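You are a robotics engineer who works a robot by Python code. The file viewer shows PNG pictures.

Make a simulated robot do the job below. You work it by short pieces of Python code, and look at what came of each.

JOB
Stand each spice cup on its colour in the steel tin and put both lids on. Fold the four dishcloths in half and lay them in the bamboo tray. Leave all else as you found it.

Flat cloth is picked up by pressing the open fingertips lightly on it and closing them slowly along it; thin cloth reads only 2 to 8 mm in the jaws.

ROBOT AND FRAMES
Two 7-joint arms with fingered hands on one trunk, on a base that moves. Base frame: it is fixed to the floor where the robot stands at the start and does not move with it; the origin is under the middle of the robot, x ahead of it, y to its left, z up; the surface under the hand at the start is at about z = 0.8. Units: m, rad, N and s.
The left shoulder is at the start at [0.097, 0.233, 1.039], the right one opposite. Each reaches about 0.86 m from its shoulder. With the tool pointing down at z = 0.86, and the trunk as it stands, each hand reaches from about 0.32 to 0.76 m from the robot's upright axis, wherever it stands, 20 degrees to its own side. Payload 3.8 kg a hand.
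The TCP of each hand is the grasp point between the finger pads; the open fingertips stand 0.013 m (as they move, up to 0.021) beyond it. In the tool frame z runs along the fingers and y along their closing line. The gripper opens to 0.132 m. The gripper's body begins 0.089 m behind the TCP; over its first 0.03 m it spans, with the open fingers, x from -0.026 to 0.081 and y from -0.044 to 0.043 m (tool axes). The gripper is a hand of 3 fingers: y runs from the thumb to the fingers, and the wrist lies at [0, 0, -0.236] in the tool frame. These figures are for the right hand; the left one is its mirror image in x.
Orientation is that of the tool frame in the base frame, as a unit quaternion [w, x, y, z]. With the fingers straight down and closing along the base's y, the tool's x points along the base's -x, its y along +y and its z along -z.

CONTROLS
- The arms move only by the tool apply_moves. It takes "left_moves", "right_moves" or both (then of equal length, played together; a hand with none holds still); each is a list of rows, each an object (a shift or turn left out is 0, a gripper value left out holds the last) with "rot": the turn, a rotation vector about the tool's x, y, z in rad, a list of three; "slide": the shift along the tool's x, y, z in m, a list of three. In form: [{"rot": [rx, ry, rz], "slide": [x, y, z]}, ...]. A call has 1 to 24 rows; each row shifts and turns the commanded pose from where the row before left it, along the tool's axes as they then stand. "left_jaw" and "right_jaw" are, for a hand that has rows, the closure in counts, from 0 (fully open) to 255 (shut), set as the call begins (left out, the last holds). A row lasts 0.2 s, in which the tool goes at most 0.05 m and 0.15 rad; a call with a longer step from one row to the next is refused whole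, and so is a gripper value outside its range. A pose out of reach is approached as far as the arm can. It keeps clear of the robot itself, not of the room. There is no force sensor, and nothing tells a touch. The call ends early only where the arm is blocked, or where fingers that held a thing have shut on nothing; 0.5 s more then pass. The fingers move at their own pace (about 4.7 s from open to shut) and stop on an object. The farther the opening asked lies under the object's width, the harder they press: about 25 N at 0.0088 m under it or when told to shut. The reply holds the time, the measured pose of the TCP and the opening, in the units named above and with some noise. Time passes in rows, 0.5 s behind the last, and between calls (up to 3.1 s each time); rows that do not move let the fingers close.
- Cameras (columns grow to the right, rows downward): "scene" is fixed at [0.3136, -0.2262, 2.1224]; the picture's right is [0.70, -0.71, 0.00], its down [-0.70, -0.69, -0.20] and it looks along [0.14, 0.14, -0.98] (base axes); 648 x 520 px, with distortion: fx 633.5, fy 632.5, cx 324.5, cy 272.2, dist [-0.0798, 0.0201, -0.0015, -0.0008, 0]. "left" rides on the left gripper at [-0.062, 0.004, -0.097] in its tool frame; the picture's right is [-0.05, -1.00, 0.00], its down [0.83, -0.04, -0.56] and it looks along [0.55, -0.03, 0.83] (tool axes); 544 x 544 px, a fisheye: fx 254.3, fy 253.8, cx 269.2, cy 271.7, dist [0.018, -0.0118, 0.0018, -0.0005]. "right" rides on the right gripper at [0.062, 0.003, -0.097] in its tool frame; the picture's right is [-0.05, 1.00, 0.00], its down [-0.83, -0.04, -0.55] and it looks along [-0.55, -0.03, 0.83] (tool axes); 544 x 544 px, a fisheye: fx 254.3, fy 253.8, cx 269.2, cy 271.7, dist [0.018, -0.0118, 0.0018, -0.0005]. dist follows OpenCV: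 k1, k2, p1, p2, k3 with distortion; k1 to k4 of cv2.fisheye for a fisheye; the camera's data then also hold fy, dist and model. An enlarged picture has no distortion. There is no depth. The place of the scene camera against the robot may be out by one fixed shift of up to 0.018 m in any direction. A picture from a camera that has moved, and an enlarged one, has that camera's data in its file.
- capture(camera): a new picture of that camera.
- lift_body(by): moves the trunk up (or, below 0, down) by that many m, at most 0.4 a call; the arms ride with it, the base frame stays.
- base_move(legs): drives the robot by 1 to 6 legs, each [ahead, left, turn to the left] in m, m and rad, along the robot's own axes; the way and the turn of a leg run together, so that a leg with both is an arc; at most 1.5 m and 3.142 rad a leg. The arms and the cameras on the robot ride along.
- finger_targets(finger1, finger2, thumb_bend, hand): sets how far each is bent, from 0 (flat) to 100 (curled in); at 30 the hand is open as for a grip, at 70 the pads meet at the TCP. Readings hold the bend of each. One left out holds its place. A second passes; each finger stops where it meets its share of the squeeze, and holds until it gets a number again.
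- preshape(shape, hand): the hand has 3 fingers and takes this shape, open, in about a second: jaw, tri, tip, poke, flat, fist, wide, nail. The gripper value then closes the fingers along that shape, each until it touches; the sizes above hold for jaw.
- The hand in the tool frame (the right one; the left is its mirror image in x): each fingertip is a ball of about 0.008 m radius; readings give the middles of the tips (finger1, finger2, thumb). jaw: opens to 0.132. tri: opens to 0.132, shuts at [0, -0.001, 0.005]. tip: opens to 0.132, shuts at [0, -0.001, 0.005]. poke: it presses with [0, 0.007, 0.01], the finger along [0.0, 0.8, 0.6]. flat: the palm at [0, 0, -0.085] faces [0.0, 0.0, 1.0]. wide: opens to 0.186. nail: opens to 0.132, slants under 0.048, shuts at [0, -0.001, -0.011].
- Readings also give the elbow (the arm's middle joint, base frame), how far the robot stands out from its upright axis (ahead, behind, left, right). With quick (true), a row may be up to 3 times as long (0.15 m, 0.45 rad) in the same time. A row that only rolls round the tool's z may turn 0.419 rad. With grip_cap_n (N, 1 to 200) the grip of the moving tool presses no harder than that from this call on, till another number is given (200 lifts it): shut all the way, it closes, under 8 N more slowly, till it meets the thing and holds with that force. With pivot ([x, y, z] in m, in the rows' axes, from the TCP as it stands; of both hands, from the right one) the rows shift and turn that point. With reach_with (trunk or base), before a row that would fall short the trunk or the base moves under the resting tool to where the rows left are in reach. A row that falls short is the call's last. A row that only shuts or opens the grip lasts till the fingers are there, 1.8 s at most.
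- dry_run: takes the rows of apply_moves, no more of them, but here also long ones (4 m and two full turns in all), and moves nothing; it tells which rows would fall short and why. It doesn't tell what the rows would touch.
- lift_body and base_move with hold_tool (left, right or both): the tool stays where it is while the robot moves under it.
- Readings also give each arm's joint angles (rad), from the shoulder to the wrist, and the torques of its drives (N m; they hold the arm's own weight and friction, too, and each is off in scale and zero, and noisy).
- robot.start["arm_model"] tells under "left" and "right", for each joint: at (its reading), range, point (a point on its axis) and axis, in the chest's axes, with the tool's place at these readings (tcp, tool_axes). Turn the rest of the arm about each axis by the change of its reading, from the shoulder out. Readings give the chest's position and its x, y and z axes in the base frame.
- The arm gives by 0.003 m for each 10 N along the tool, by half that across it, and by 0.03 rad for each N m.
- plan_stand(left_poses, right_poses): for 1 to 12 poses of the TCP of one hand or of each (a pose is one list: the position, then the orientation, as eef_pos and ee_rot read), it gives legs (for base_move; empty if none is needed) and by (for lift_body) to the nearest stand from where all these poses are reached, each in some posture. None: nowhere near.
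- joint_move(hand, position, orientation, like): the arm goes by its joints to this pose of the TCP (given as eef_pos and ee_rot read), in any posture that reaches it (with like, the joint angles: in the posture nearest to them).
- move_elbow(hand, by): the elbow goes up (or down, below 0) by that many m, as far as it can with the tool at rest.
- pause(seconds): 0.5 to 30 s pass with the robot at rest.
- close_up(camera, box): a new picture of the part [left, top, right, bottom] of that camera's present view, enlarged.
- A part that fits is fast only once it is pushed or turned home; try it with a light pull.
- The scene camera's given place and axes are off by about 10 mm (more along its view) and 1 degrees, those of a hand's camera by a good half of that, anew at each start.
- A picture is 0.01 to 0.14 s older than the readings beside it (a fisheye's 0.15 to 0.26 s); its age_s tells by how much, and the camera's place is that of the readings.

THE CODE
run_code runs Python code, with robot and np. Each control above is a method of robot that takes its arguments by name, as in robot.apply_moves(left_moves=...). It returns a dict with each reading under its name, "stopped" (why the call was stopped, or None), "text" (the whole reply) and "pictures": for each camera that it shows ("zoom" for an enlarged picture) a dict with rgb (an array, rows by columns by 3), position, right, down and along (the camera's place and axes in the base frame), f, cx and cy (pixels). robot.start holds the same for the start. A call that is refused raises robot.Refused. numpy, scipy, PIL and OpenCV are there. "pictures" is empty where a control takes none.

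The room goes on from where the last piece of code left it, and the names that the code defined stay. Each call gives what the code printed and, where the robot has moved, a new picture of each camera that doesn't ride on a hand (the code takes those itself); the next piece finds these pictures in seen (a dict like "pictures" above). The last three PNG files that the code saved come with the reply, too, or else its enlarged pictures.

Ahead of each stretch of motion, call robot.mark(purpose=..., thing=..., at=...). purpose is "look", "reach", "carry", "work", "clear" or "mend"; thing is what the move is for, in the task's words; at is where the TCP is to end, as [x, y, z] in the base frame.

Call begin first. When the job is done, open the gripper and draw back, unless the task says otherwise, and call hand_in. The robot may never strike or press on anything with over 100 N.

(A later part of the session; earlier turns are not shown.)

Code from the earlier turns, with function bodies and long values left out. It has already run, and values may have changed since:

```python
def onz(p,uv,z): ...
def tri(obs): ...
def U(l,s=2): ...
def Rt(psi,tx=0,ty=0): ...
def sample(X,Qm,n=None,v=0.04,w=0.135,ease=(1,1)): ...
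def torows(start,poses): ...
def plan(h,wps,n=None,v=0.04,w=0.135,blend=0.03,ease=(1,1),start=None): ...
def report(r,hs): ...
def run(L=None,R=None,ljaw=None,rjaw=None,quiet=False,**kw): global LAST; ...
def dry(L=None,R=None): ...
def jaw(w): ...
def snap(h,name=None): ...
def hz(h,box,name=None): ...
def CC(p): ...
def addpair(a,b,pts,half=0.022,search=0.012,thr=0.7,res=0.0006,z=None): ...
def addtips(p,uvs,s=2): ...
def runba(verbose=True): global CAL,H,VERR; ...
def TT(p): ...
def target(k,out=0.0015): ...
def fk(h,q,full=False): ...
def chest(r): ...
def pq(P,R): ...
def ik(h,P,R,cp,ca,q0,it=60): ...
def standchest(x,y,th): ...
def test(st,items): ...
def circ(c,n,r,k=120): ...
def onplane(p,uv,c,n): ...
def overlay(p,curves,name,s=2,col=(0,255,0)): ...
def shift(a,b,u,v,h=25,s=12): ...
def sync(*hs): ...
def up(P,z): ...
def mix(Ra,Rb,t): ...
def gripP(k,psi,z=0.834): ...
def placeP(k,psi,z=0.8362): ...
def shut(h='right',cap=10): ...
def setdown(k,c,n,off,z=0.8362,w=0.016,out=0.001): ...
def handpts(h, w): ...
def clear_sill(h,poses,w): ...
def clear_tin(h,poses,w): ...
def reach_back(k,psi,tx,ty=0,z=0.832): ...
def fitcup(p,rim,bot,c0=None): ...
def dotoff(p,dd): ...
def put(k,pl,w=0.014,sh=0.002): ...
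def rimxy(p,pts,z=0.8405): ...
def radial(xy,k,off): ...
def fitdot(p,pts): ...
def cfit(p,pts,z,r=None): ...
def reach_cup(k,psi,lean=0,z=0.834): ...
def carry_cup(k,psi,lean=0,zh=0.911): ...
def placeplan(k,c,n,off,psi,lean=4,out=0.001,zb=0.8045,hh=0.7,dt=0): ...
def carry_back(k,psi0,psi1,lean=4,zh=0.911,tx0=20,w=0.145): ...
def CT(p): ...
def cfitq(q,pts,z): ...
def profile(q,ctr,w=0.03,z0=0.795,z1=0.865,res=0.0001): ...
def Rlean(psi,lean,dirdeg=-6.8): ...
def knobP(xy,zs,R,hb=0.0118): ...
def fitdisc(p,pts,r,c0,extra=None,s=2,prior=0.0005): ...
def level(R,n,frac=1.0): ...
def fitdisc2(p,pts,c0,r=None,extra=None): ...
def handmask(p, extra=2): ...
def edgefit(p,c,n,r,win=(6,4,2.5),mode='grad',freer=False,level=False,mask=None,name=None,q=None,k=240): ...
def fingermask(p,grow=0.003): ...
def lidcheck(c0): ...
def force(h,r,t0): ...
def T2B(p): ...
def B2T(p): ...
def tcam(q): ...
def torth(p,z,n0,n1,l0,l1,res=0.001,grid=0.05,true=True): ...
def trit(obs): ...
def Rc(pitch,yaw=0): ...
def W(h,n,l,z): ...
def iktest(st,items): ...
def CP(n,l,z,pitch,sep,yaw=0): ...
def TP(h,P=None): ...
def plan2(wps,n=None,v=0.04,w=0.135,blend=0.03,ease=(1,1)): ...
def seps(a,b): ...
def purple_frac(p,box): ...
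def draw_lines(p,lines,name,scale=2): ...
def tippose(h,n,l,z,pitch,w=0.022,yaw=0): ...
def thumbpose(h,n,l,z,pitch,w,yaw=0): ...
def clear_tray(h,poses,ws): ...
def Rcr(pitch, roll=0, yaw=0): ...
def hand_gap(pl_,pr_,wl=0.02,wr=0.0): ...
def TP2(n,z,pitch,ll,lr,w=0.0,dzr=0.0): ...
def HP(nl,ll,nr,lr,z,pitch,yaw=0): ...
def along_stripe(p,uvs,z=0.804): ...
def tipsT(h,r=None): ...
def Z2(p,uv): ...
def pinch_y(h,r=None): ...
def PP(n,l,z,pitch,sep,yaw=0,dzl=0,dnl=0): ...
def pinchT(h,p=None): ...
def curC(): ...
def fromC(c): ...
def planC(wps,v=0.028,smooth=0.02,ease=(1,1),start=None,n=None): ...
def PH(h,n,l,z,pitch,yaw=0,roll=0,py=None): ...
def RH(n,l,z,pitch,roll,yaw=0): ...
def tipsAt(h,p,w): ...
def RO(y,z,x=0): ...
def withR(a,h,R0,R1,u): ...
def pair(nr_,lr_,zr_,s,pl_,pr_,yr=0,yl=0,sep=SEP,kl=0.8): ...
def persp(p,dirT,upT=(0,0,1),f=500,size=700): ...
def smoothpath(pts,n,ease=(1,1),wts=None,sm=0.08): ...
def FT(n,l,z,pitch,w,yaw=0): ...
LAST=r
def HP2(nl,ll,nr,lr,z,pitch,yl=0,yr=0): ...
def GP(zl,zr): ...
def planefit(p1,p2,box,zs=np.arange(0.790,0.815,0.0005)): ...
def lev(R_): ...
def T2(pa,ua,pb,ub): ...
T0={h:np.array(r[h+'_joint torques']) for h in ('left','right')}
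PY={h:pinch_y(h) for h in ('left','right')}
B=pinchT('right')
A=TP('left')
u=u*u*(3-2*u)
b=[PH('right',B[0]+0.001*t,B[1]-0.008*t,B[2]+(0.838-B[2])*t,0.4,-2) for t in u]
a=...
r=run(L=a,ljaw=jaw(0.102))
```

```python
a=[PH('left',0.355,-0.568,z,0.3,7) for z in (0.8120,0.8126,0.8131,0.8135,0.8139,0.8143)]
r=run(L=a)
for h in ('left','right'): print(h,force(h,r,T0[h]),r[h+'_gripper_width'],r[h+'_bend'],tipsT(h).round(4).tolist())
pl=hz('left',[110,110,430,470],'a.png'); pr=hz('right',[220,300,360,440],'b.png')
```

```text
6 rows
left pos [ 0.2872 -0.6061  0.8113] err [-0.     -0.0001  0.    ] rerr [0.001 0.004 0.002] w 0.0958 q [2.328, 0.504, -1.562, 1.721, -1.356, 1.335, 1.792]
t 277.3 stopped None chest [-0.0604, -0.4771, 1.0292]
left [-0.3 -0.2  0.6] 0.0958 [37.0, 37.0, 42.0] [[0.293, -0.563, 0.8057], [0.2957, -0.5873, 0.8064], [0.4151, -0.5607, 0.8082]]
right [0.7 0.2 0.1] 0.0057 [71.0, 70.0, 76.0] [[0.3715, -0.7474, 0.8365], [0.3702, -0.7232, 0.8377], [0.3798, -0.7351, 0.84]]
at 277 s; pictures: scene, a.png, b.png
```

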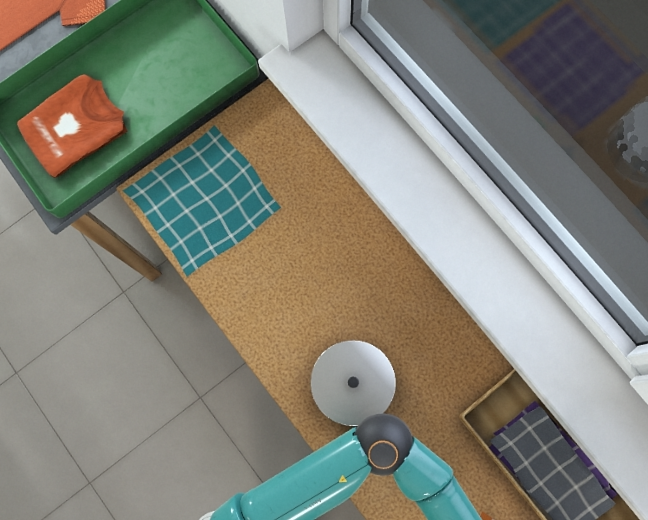

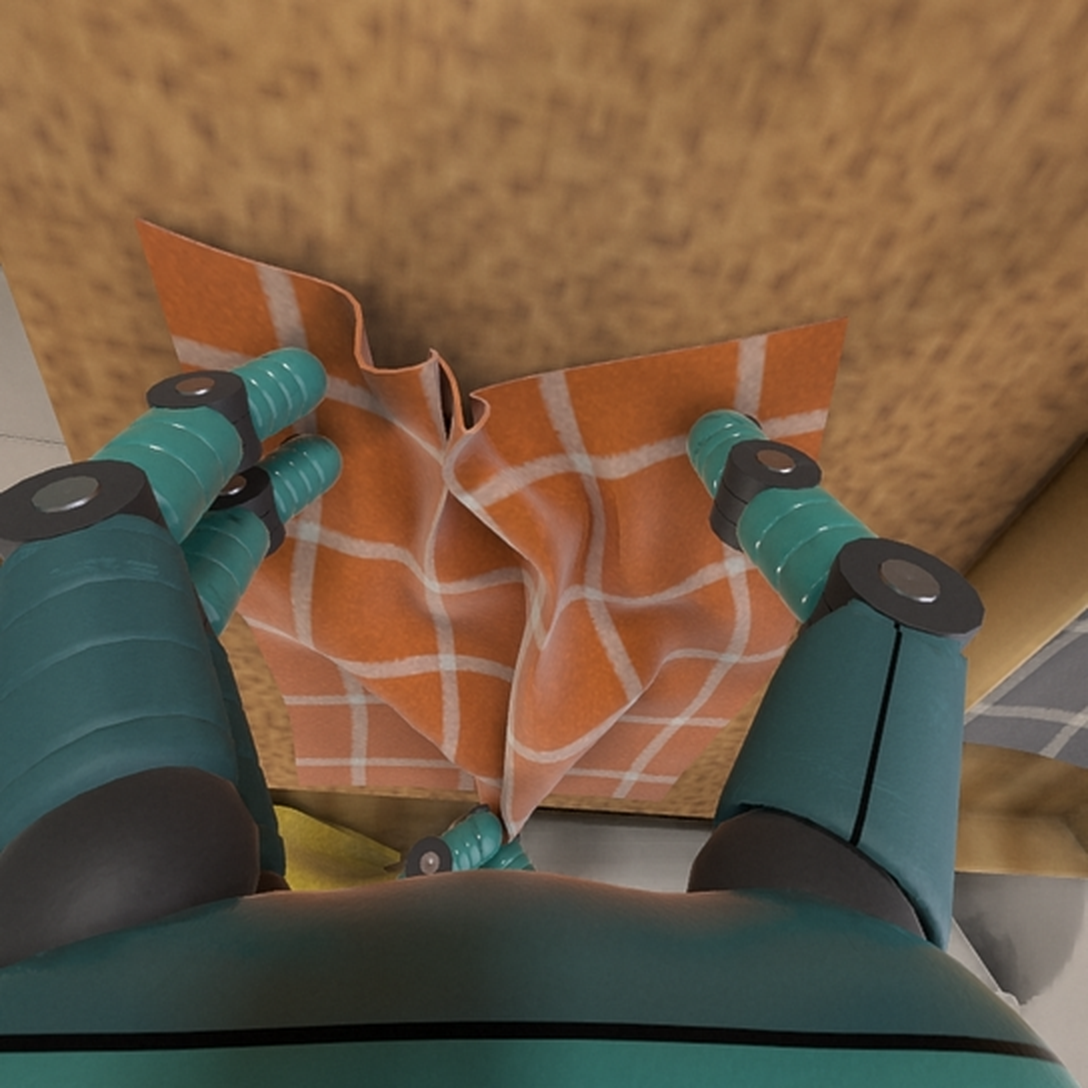

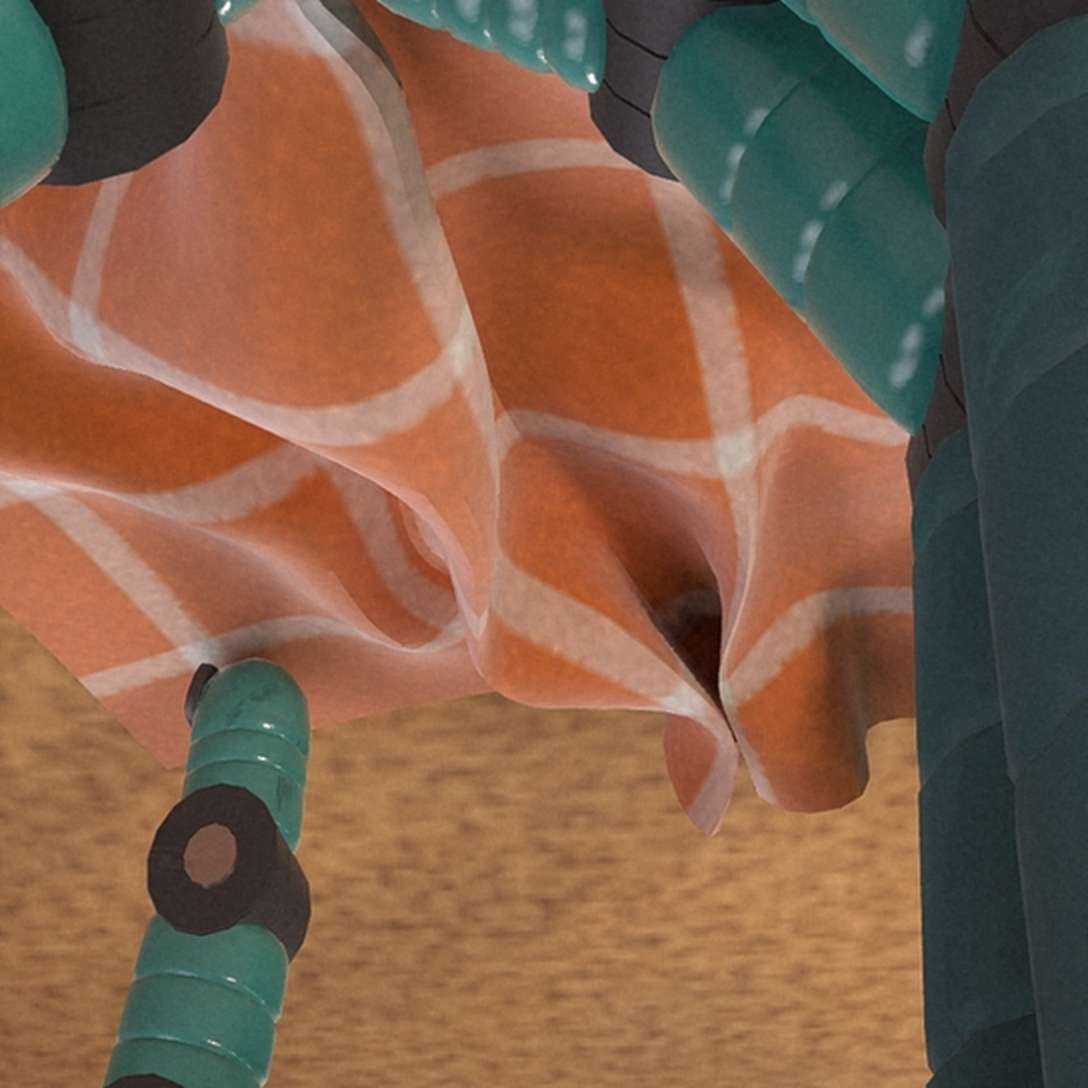

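```python
robot.mark(purpose="mend",thing="orange dishcloth (draw its far left part flat)",at=list(map(float,W('left',0.446,-0.572,0.8118))))
a=plan('left',[PH('left',0.356,-0.568,0.856,0.5,5),PH('left',0.416,-0.572,0.856,0.8,0),PH('left',0.418,-0.572,0.8135,0.8,0)],n=12,blend=0.02)
a+=[PH('left',0.418,-0.572,0.8116,0.8,0)]
a+=[PH('left',n_,-0.572,0.8116,0.8,0) for n_ in (0.421,0.428,0.436,0.443,0.446)]
print([TP('left',p[0]).round(3).tolist() for p in a])
print(clear_sill('left',a,0.05).min(),clear_tray('left',a,[0.03]*len(a)).min())
r=run(L=a,ljaw=jaw(0.032))
for h in ('left','right'): print(h,force(h,r,T0[h]),r[h+'_gripper_width'],r[h+'_bend'],tipsT(h).round(4).tolist())
pl=hz('left',[60,130,400,470],'a.png'); pr=hz('right',[200,290,360,450],'b.png')
```

```text
[[0.355, -0.568, 0.82], [0.355, -0.568, 0.831], [0.356, -0.568, 0.843], [0.363, -0.568, 0.853], [0.375, -0.569, 0.856], [0.388, -0.57, 0.856], [0.4, -0.571, 0.856], [0.411, -0.572, 0.851], [0.417, -0.572, 0.84], [0.417, -0.572, 0.827], [0.418, -0.572, 0.818], [0.418, -0.572, 0.814], [0.418, -0.572, 0.812], [0.421, -0.572, 0.812], [0.428, -0.572, 0.812], [0.436, -0.572, 0.812], [0.443, -0.572, 0.812], [0.446, -0.572, 0.812]]
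140 11
18 rows
left pos [ 0.3754 -0.6214  0.8107] err [-0.0017 -0.0006  0.0021] rerr [0.001 0.008 0.003] w 0.0316 q [2.271, 0.449, -1.543, 1.367, -1.356, 1.405, 1.375]
t 281.5 stopped None chest [-0.0608, -0.477, 1.0292]
left [ 2.1 -0.4 -0.9] 0.0316 [62.0, 61.0, 60.0] [[0.4251, -0.5602, 0.8057], [0.4225, -0.5852, 0.8058], [0.4715, -0.5717, 0.8068]]
right [0.1 1.  0.4] 0.0057 [71.0, 70.0, 76.0] [[0.3711, -0.7473, 0.8367], [0.3698, -0.7232, 0.8379], [0.3794, -0.735, 0.8402]]
at 282 s; pictures: scene, a.png, b.png
```

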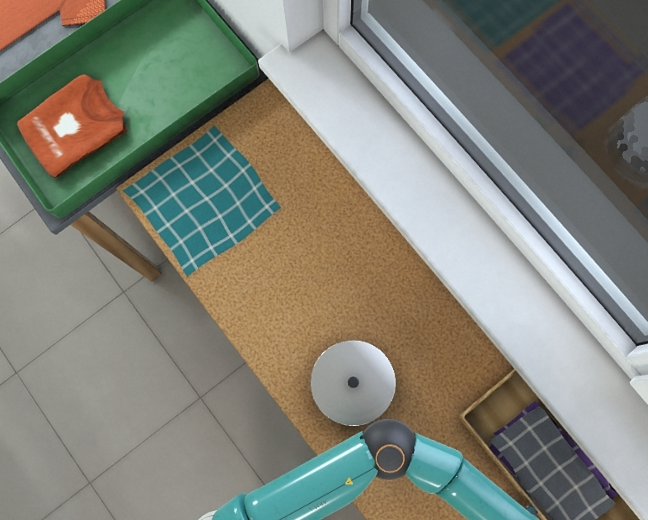

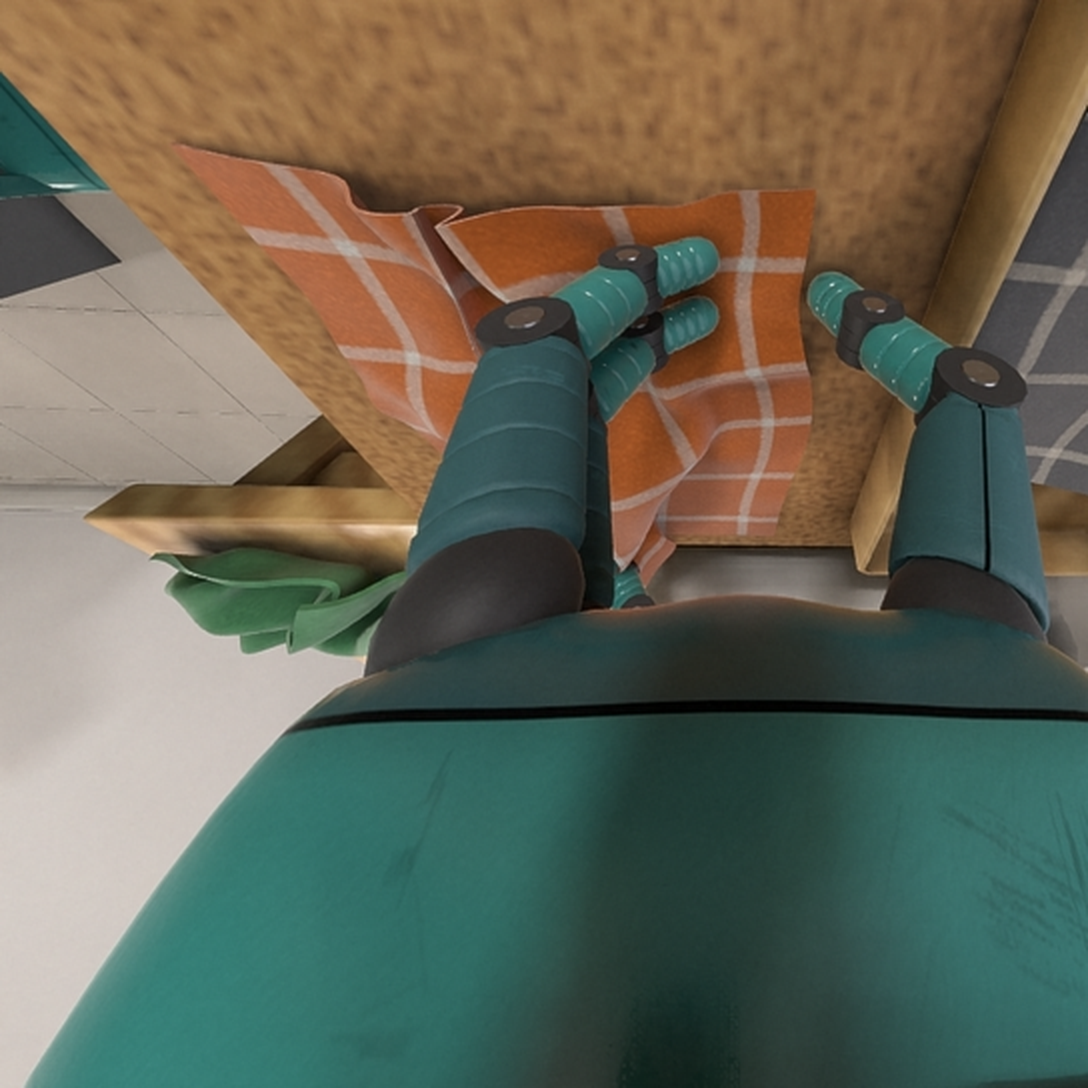

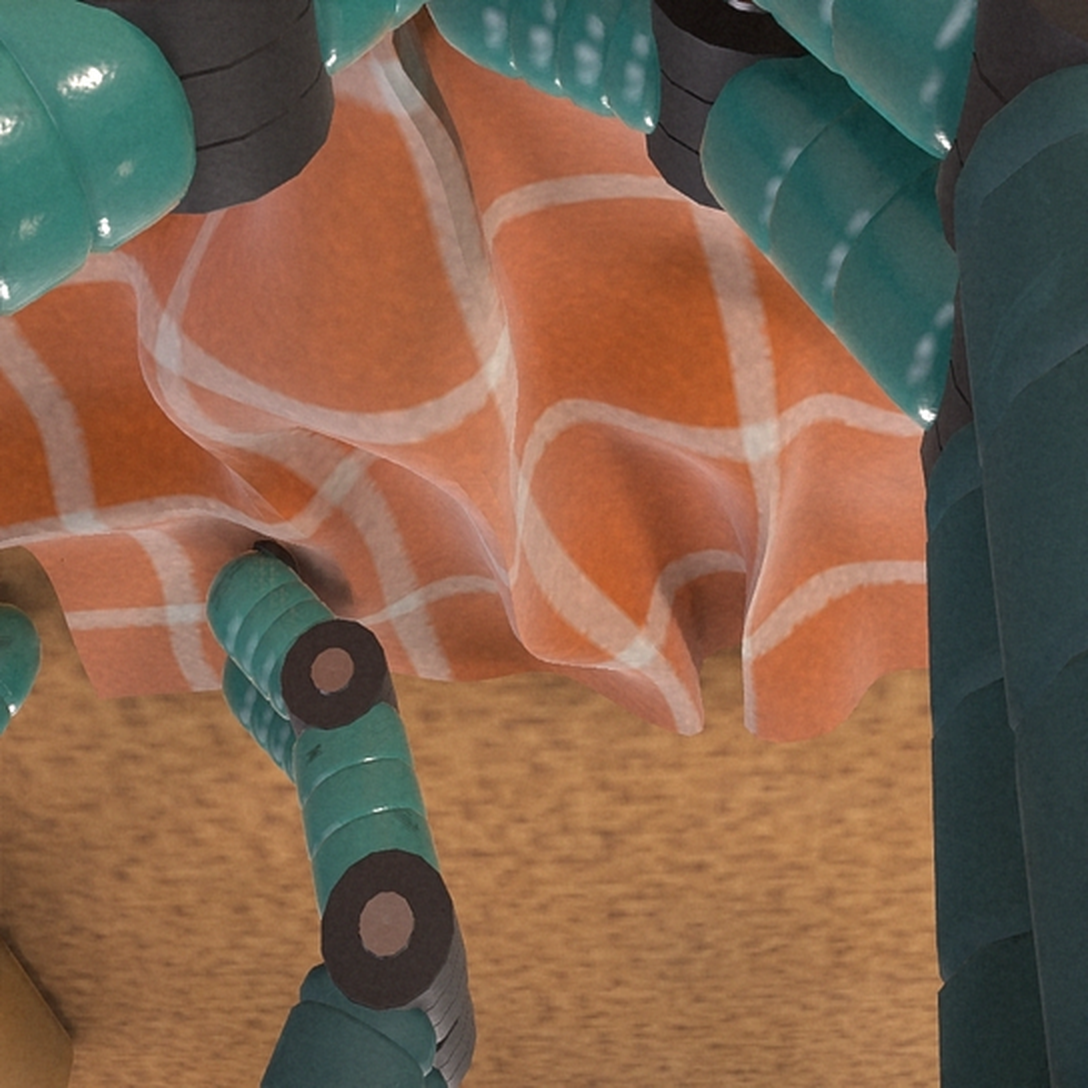

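```python
for n_,p_,z in ((0.452,3,0.8125),(0.458,6,0.8135),(0.462,8,0.8145),(0.464,10,0.815)):
    P=PH('left',n_,-0.572,z,p_,0)
    t=np.array(LAST['left_fingertips']); X=np.array([B2T(P[0]+P[1]@x) for x in t])
    print(n_,p_,clear_tray('left',[P],[0.032]),X.round(4).tolist())
```

```text
0.452 3 [8] [[0.4331, -0.5594, 0.8035], [0.4304, -0.5844, 0.8035], [0.4793, -0.571, 0.8068]]
0.458 6 [5] [[0.4394, -0.5594, 0.8034], [0.4367, -0.5844, 0.8032], [0.4854, -0.571, 0.8091]]
0.462 8 [3] [[0.4437, -0.5594, 0.8037], [0.441, -0.5844, 0.8034], [0.4894, -0.571, 0.811]]
0.464 10 [2] [[0.446, -0.5594, 0.8035], [0.4433, -0.5844, 0.8031], [0.4914, -0.571, 0.8124]]
at 282 s; pictures: none, as the robot has not moved
```

```python
r=robot.finger_targets(finger1=69,finger2=69,thumb_bend=60,hand='left'); LAST=r
print(r['stopped'],r['left_bend'],tipsT('left').round(4).tolist())
pl=hz('left',[60,130,400,470],'a.png'); pr=hz('right',[200,290,360,450],'b.png')
```

```text
None [69.0, 65.0, 60.0] [[0.4356, -0.5602, 0.8071], [0.4298, -0.5854, 0.8052], [0.4713, -0.5728, 0.8079]]
at 283 s; pictures: scene, a.png, b.png
```

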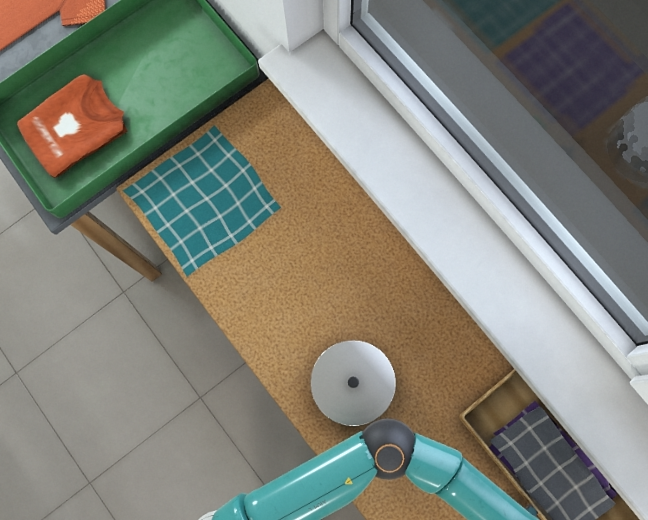

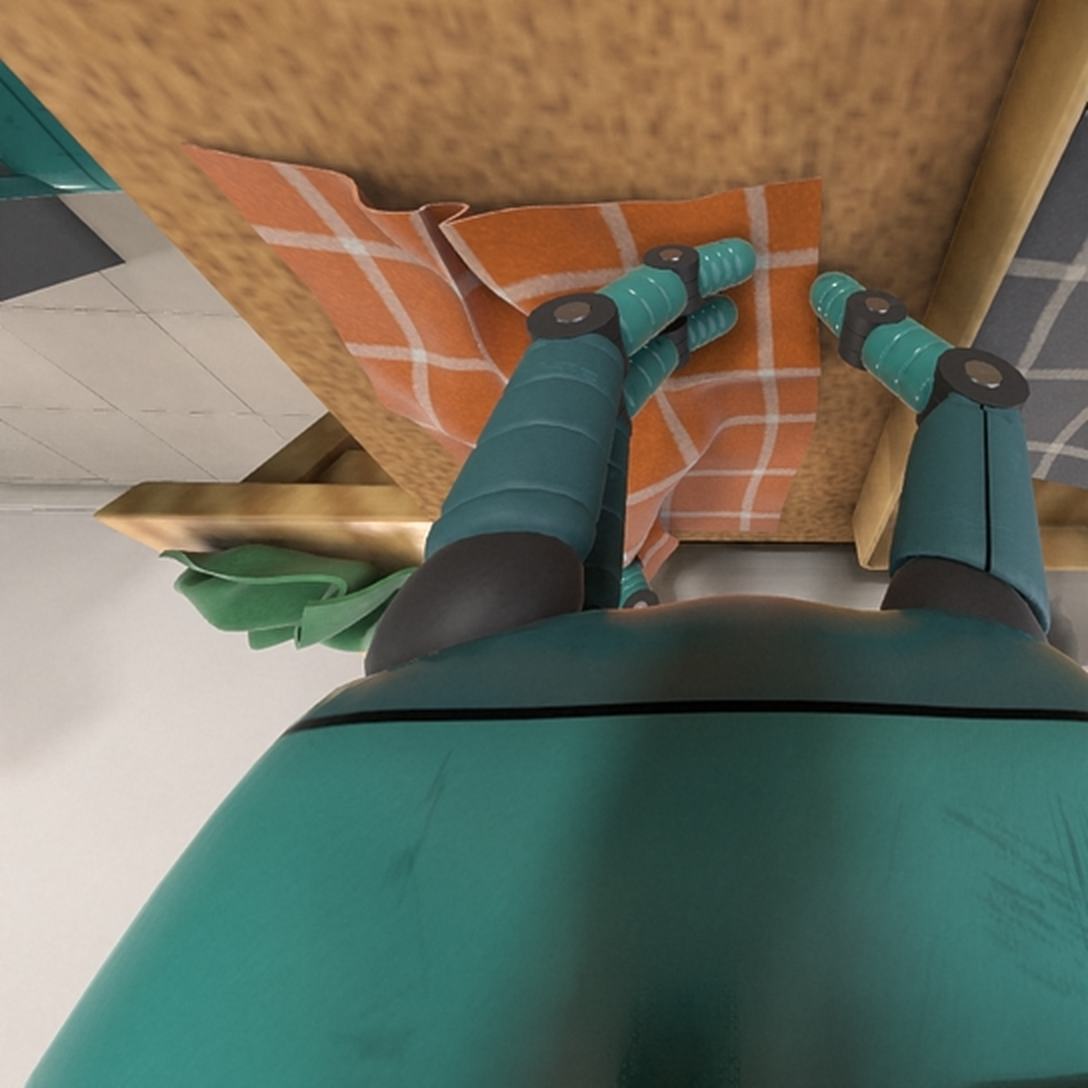

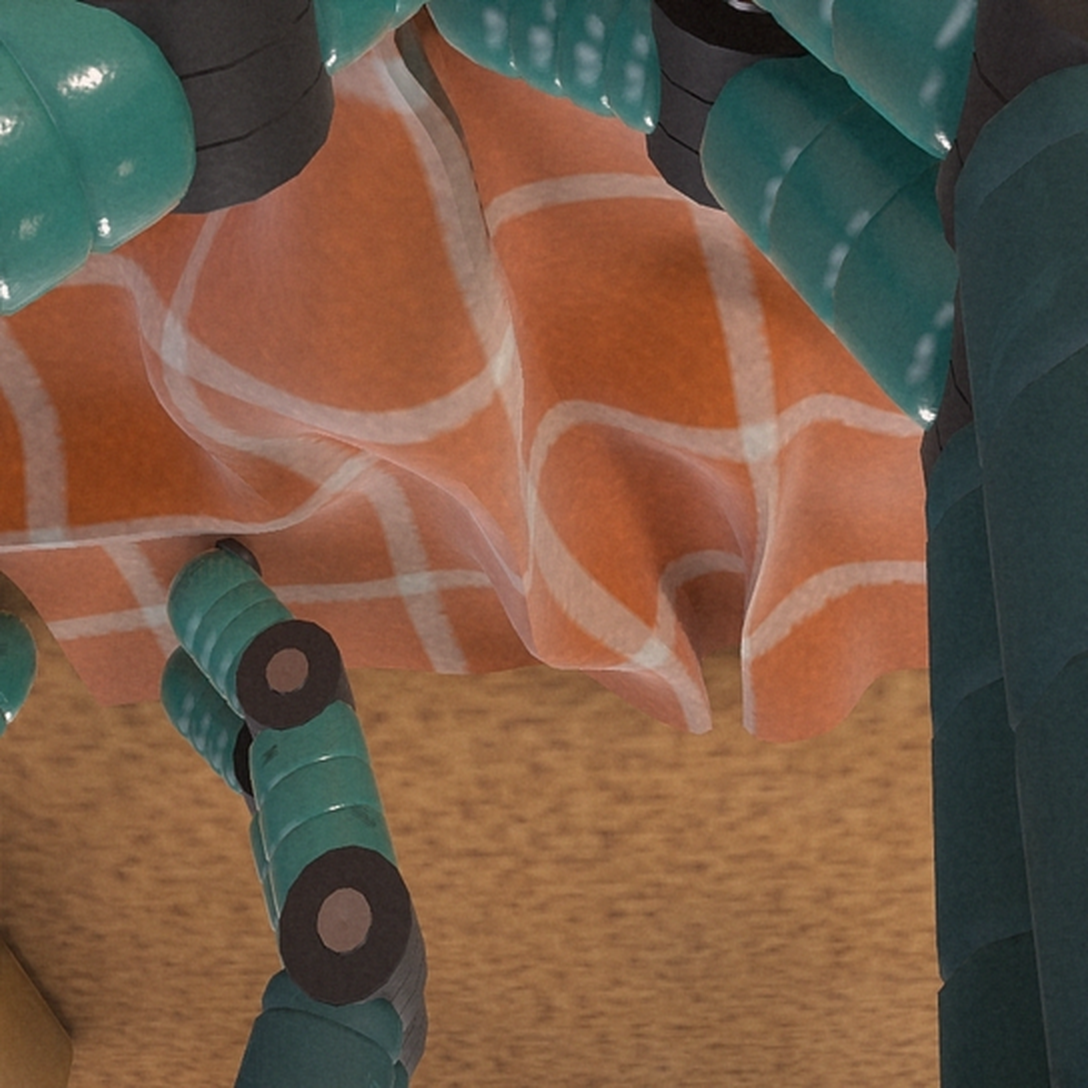

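```python
robot.mark(purpose="reach",thing="orange dishcloth",at=list(map(float,W('left',0.360,-0.575,0.856))))
a=[PH('left',0.446,-0.572,0.820,0.8,0)]
CMD_=a[-1]
a+=plan('left',[PH('left',0.44,-0.572,0.858,0.8,2),PH('left',0.360,-0.575,0.858,1.5,8)],n=6,blend=0.025,start=CMD_,ease=(0,1))
r=run(L=a,ljaw=jaw(0.036))
for h in ('left','right'): print(h,r[h+'_gripper_width'],r[h+'_bend'],tipsT(h).round(4).tolist())
pl=hz('left',[190,150,350,390],'a.png'); pr=hz('right',[230,290,350,410],'b.png')
```

```text
7 rows
left pos [ 0.2913 -0.6139  0.855 ] err [-0.0001 -0.0003  0.    ] rerr [-0.    -0.002 -0.001] w 0.0372 q [2.407, 0.508, -1.524, 1.688, -1.295, 1.393, 1.787]
t 284.4 stopped None chest [-0.0601, -0.4772, 1.0286]
left 0.0372 [59.0, 59.0, 58.0] [[0.3343, -0.5668, 0.849], [0.3375, -0.5901, 0.8495], [0.3896, -0.5711, 0.8517]]
right 0.0057 [71.0, 70.0, 76.0] [[0.3714, -0.7475, 0.8365], [0.3701, -0.7233, 0.8377], [0.3797, -0.7352, 0.84]]
at 284 s; pictures: scene, a.png, b.png
```

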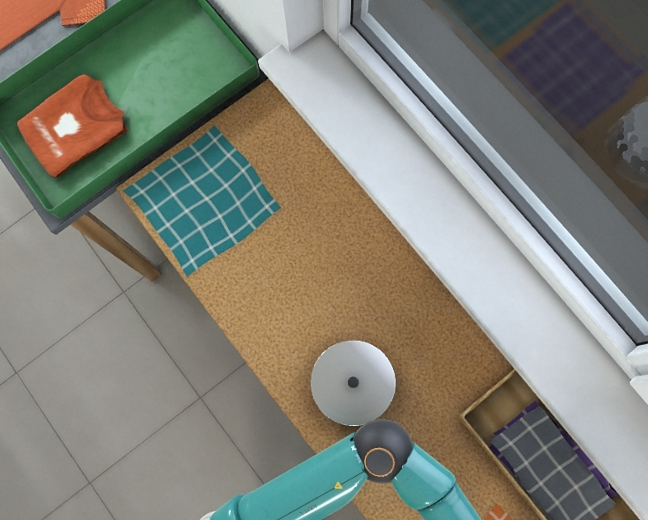

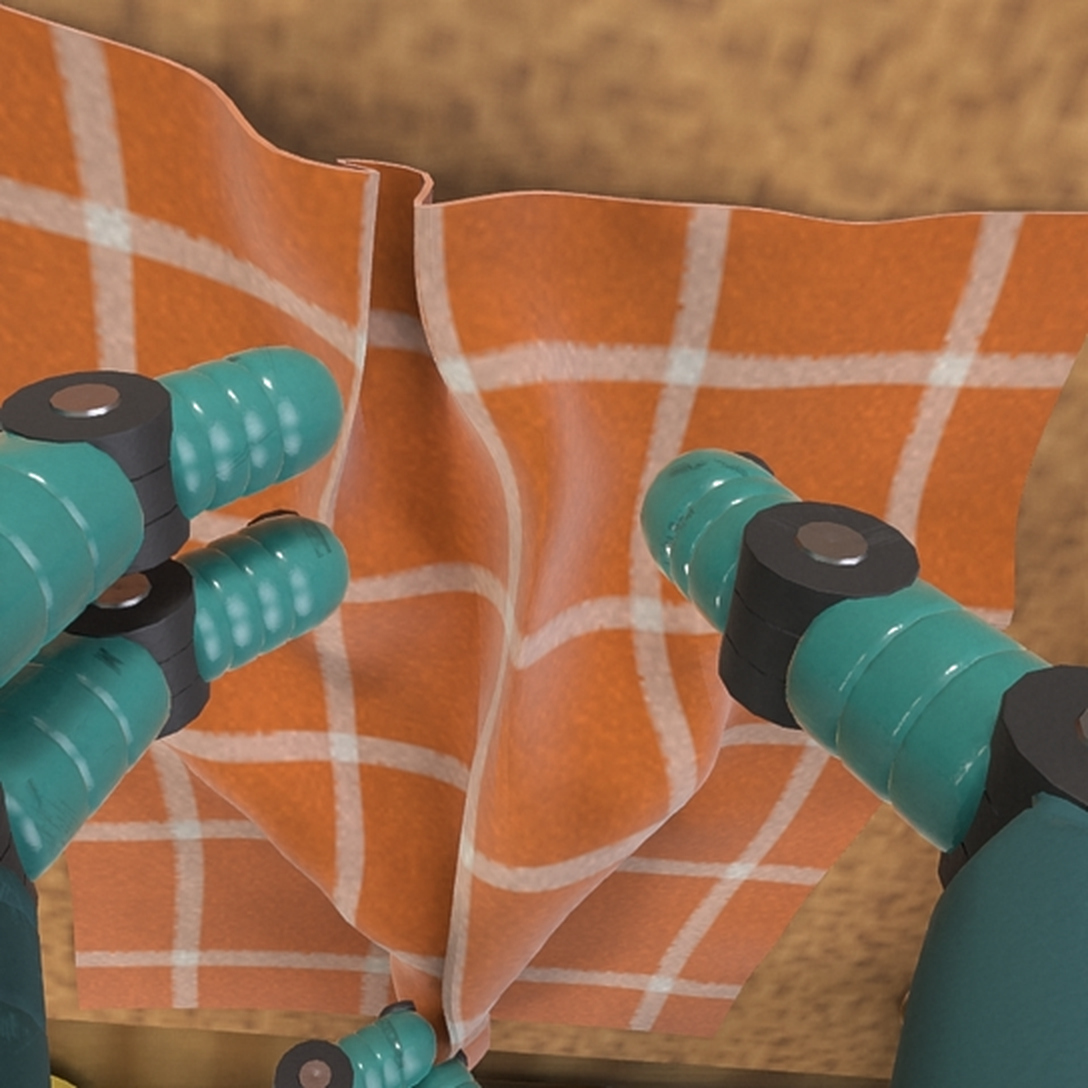

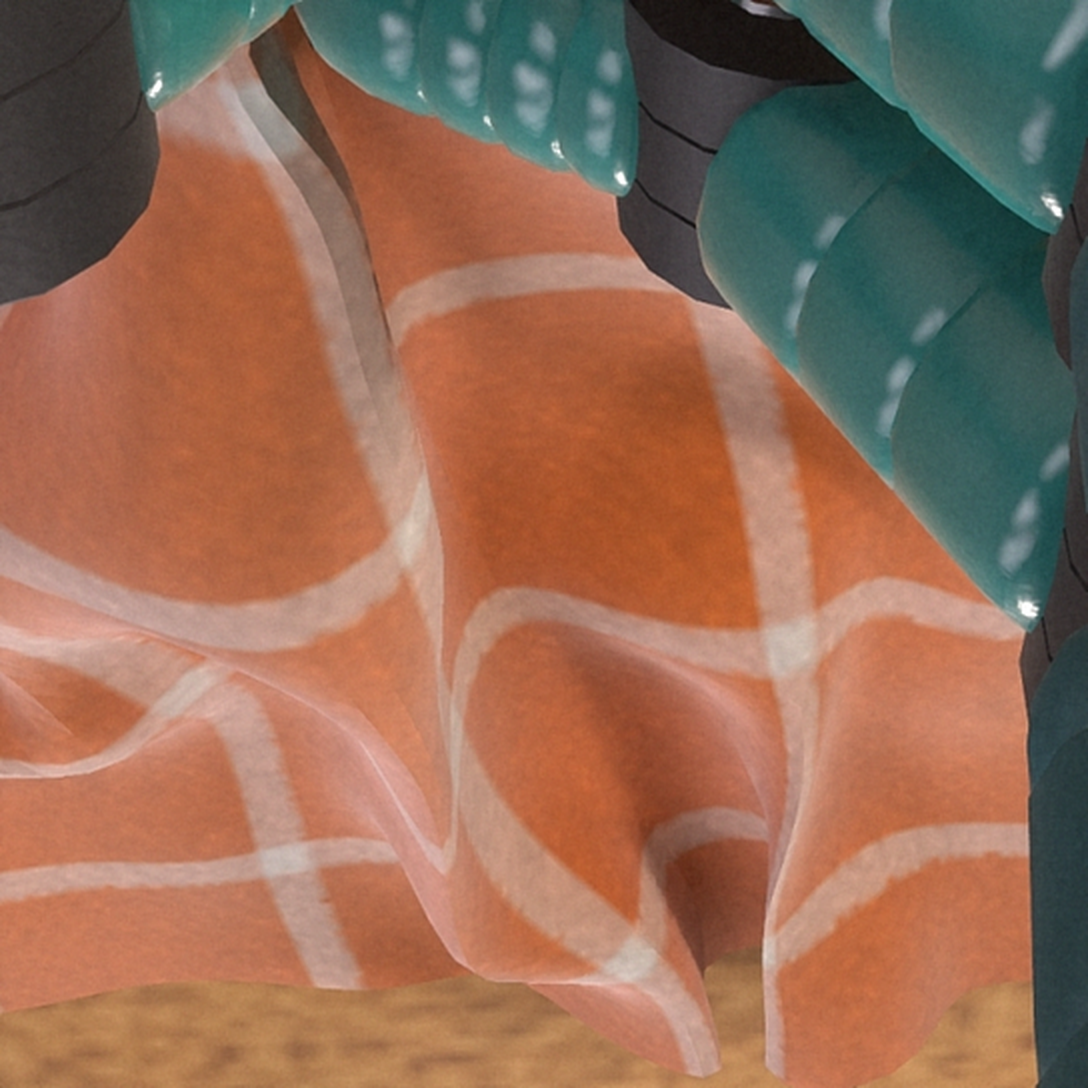

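```python
qa=tcam(CC(pl)); qc=tcam(CC(pr))
for nm,u1,u2 in [('mid@edge',[428,210],[700,1070]),('mid x1',[458,375],[632,960]),('mid x2',[510,610],[455,740]),('apex x2',[520,660],[445,860]),('mid x3',[470,850],[410,540]),('near x1',[358,345],[770,950]),('near x2',[335,598],[790,650]),('valley x1',[395,330],[715,825]),('valley x2',[465,575],[520,605]),('far x1',[685,368],[283,860]),('far x2',[647,612],[215,690]),('plateau x1',[520,360],[500,980])]:
    X,e=tri([(qa,U([u1])),(qc,U([u2]))]); print(nm,X.round(4),np.round(e,4))
print('near2 x1',onz(qa,U([[108,228],[75,35]]),0.805).round(4))
```

```text
mid@edge [ 0.3496 -0.5478  0.8225] [0.001 0.001]
mid x1 [ 0.3571 -0.5711  0.8212] [0.0009 0.0009]
mid x2 [ 0.3734 -0.6132  0.8199] [0.0014 0.0014]
apex x2 [ 0.3748 -0.6139  0.8323] [0.0013 0.0013]
mid x3 [ 0.3745 -0.6609  0.8319] [0.0014 0.0014]
near x1 [ 0.342  -0.5695  0.8201] [0.0007 0.0007]
near x2 [ 0.3417 -0.6187  0.8159] [0.0004 0.0004]
valley x1 [ 0.3464 -0.5716  0.8068] [0.0004 0.0004]
valley x2 [ 0.3658 -0.6159  0.8072] [0.0015 0.0015]
far x1 [ 0.3952 -0.5696  0.8068] [0.002 0.002]
far x2 [ 0.3982 -0.614   0.8137] [0.0007 0.0007]
plateau x1 [ 0.3688 -0.5674  0.8205] [0.0039 0.0039]
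near2 x1 [[ 0.3022 -0.5644  0.805 ]
 [ 0.2985 -0.5387  0.805 ]]
at 284 s; pictures: none, as the robot has not moved
```

```python
robot.mark(purpose="reach",thing="orange dishcloth",at=list(map(float,W('left',0.3597,-0.576,0.8125))))
a=[PH('left',0.3597,-0.576,z,p_,y_) for z,p_,y_ in ((0.854,1.4,10),(0.848,1.2,14),(0.843,1,17),(0.838,1,18),(0.833,1,18),(0.827,1,18),(0.821,1,18),(0.816,1,18),(0.8125,1,18))]
r=run(L=a,ljaw=jaw(0.014))
for h in ('left','right'): print(h,force(h,r,T0[h]),r[h+'_gripper_width'],r[h+'_bend'],tipsT(h).round(4).tolist())
pl=hz('left',[190,170,350,370],'a.png'); pr=hz('right',[230,300,350,420],'b.png')
```

```text
9 rows
left pos [ 0.2906 -0.6143  0.8115] err [-0.0004  0.0002  0.002 ] rerr [-0.    -0.001 -0.001] w 0.0139 q [2.351, 0.478, -1.583, 1.689, -1.349, 1.323, 1.974]
t 286.7 stopped None chest [-0.0602, -0.4769, 1.0286]
left [-0.6 -0.6 -5.1] 0.0139 [67.0, 67.0, 66.0] [[0.3452, -0.5678, 0.8077], [0.3531, -0.5913, 0.806], [0.3773, -0.5705, 0.8079]]
right [ 0.9  0.8 -0.8] 0.0057 [71.0, 70.0, 76.0] [[0.3713, -0.7473, 0.8366], [0.37, -0.7231, 0.8378], [0.3796, -0.735, 0.8401]]
at 287 s; pictures: scene, a.png, b.png
```

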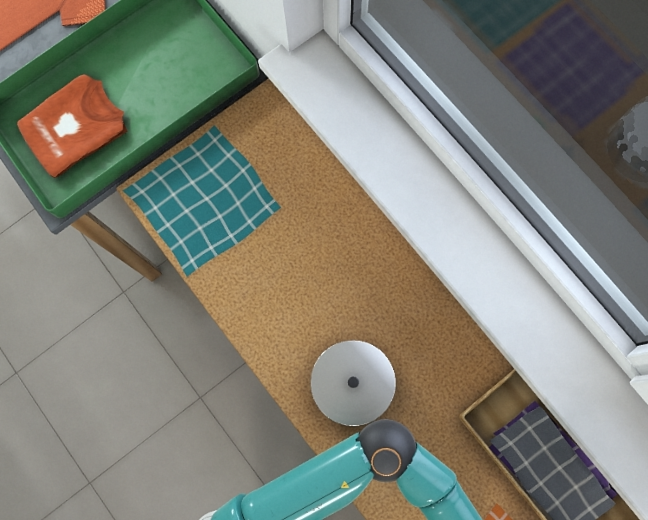

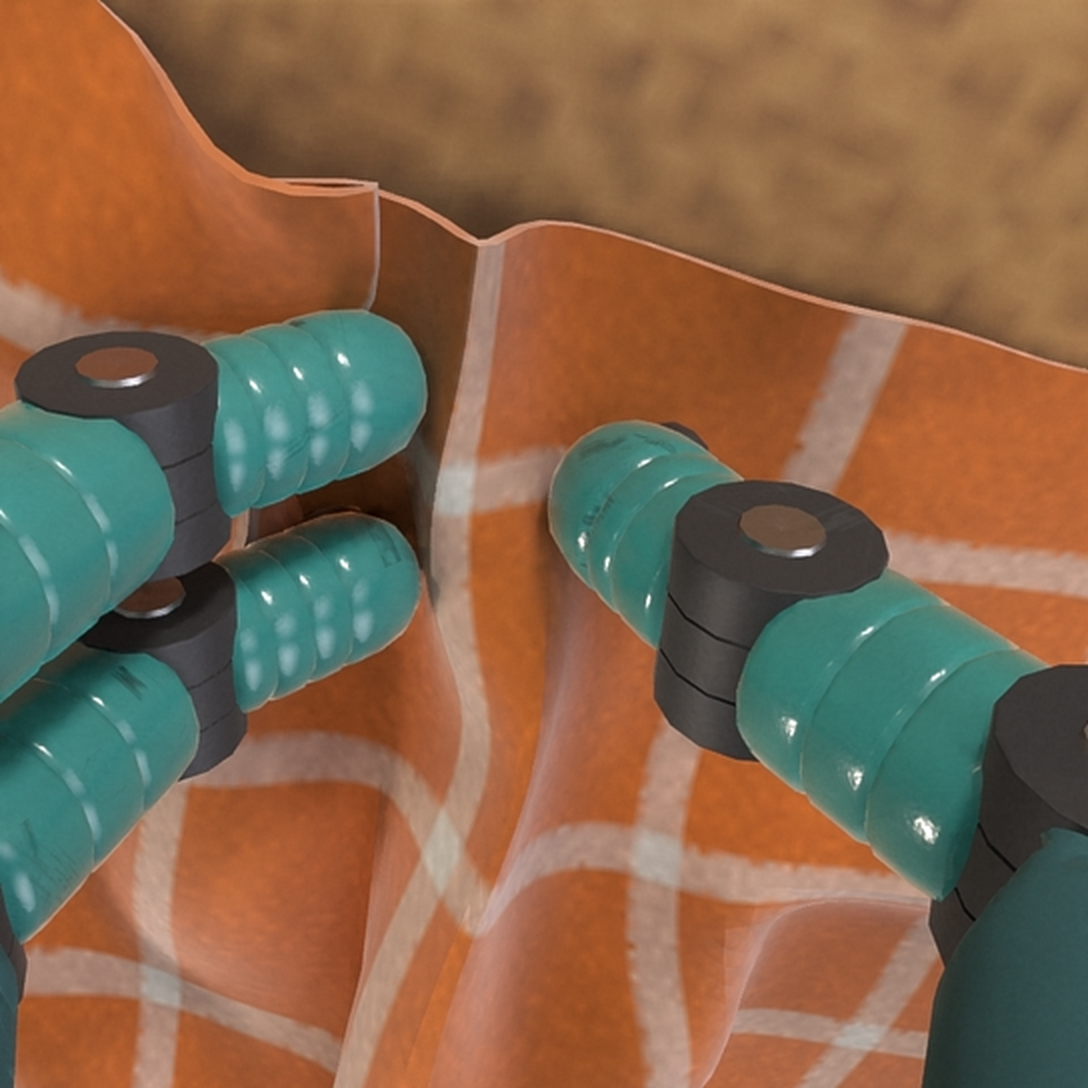

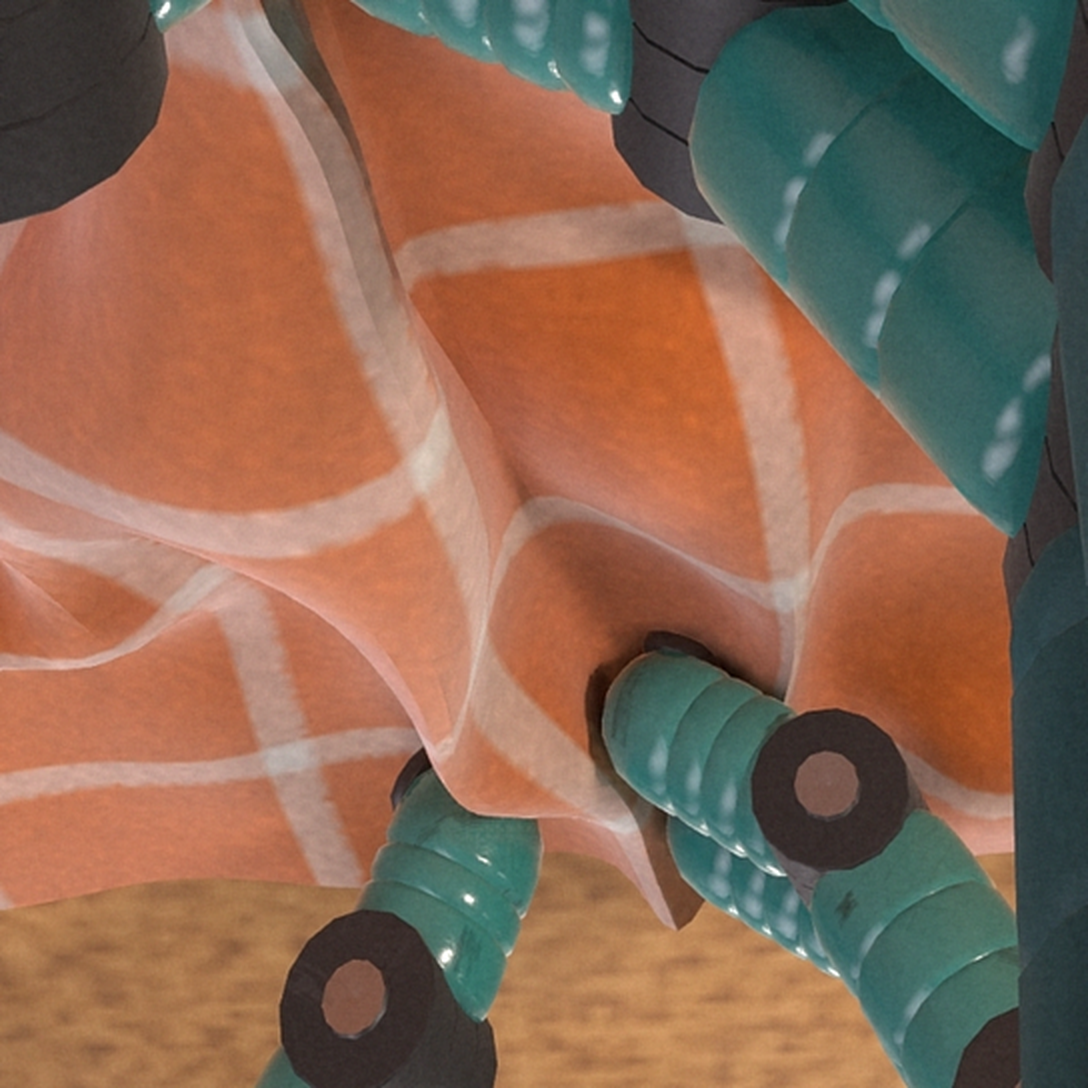

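```python
robot.mark(purpose="work",thing="orange dishcloth (pinch its midline)",at=list(map(float,W('left',0.356,-0.577,0.8102))))
a=[PH('left',0.3597-0.0036*u,-0.576-0.0012*u,0.8125-0.0025*u,1,18) for u in (0.5,0.85,1,1,1,1)]
r=run(L=a,ljaw=255,grip_cap_n=25)
for h in ('left','right'): print(h,force(h,r,T0[h]),r[h+'_gripper_width'],r[h+'_bend'],r[h+'_fingertips'])
pl=hz('left',[190,170,350,370],'a.png'); pr=hz('right',[230,300,350,420],'b.png')
```

```text
6 rows
left pos [ 0.2855 -0.6158  0.8104] err [-0.0018 -0.0005  0.0034] rerr [-0.     0.002 -0.   ] w 0.0 q [2.353, 0.471, -1.583, 1.696, -1.349, 1.319, 1.988]
t 288.4 stopped None chest [-0.0606, -0.4769, 1.0286]
left [ 2.3 -1.5 -8. ] 0.0 [71.0, 71.0, 70.0] [[-0.0118, 0.0053, 0.0037], [0.0122, 0.0051, 0.0051], [-0.0001, -0.0059, 0.0035]]
right [0.6 0.4 0.1] 0.0057 [71.0, 70.0, 76.0] [[0.0122, 0.008, 0.0032], [-0.0119, 0.0102, 0.0019], [-0.0004, 0.0002, -0.0003]]
at 288 s; pictures: scene, a.png, b.png
```

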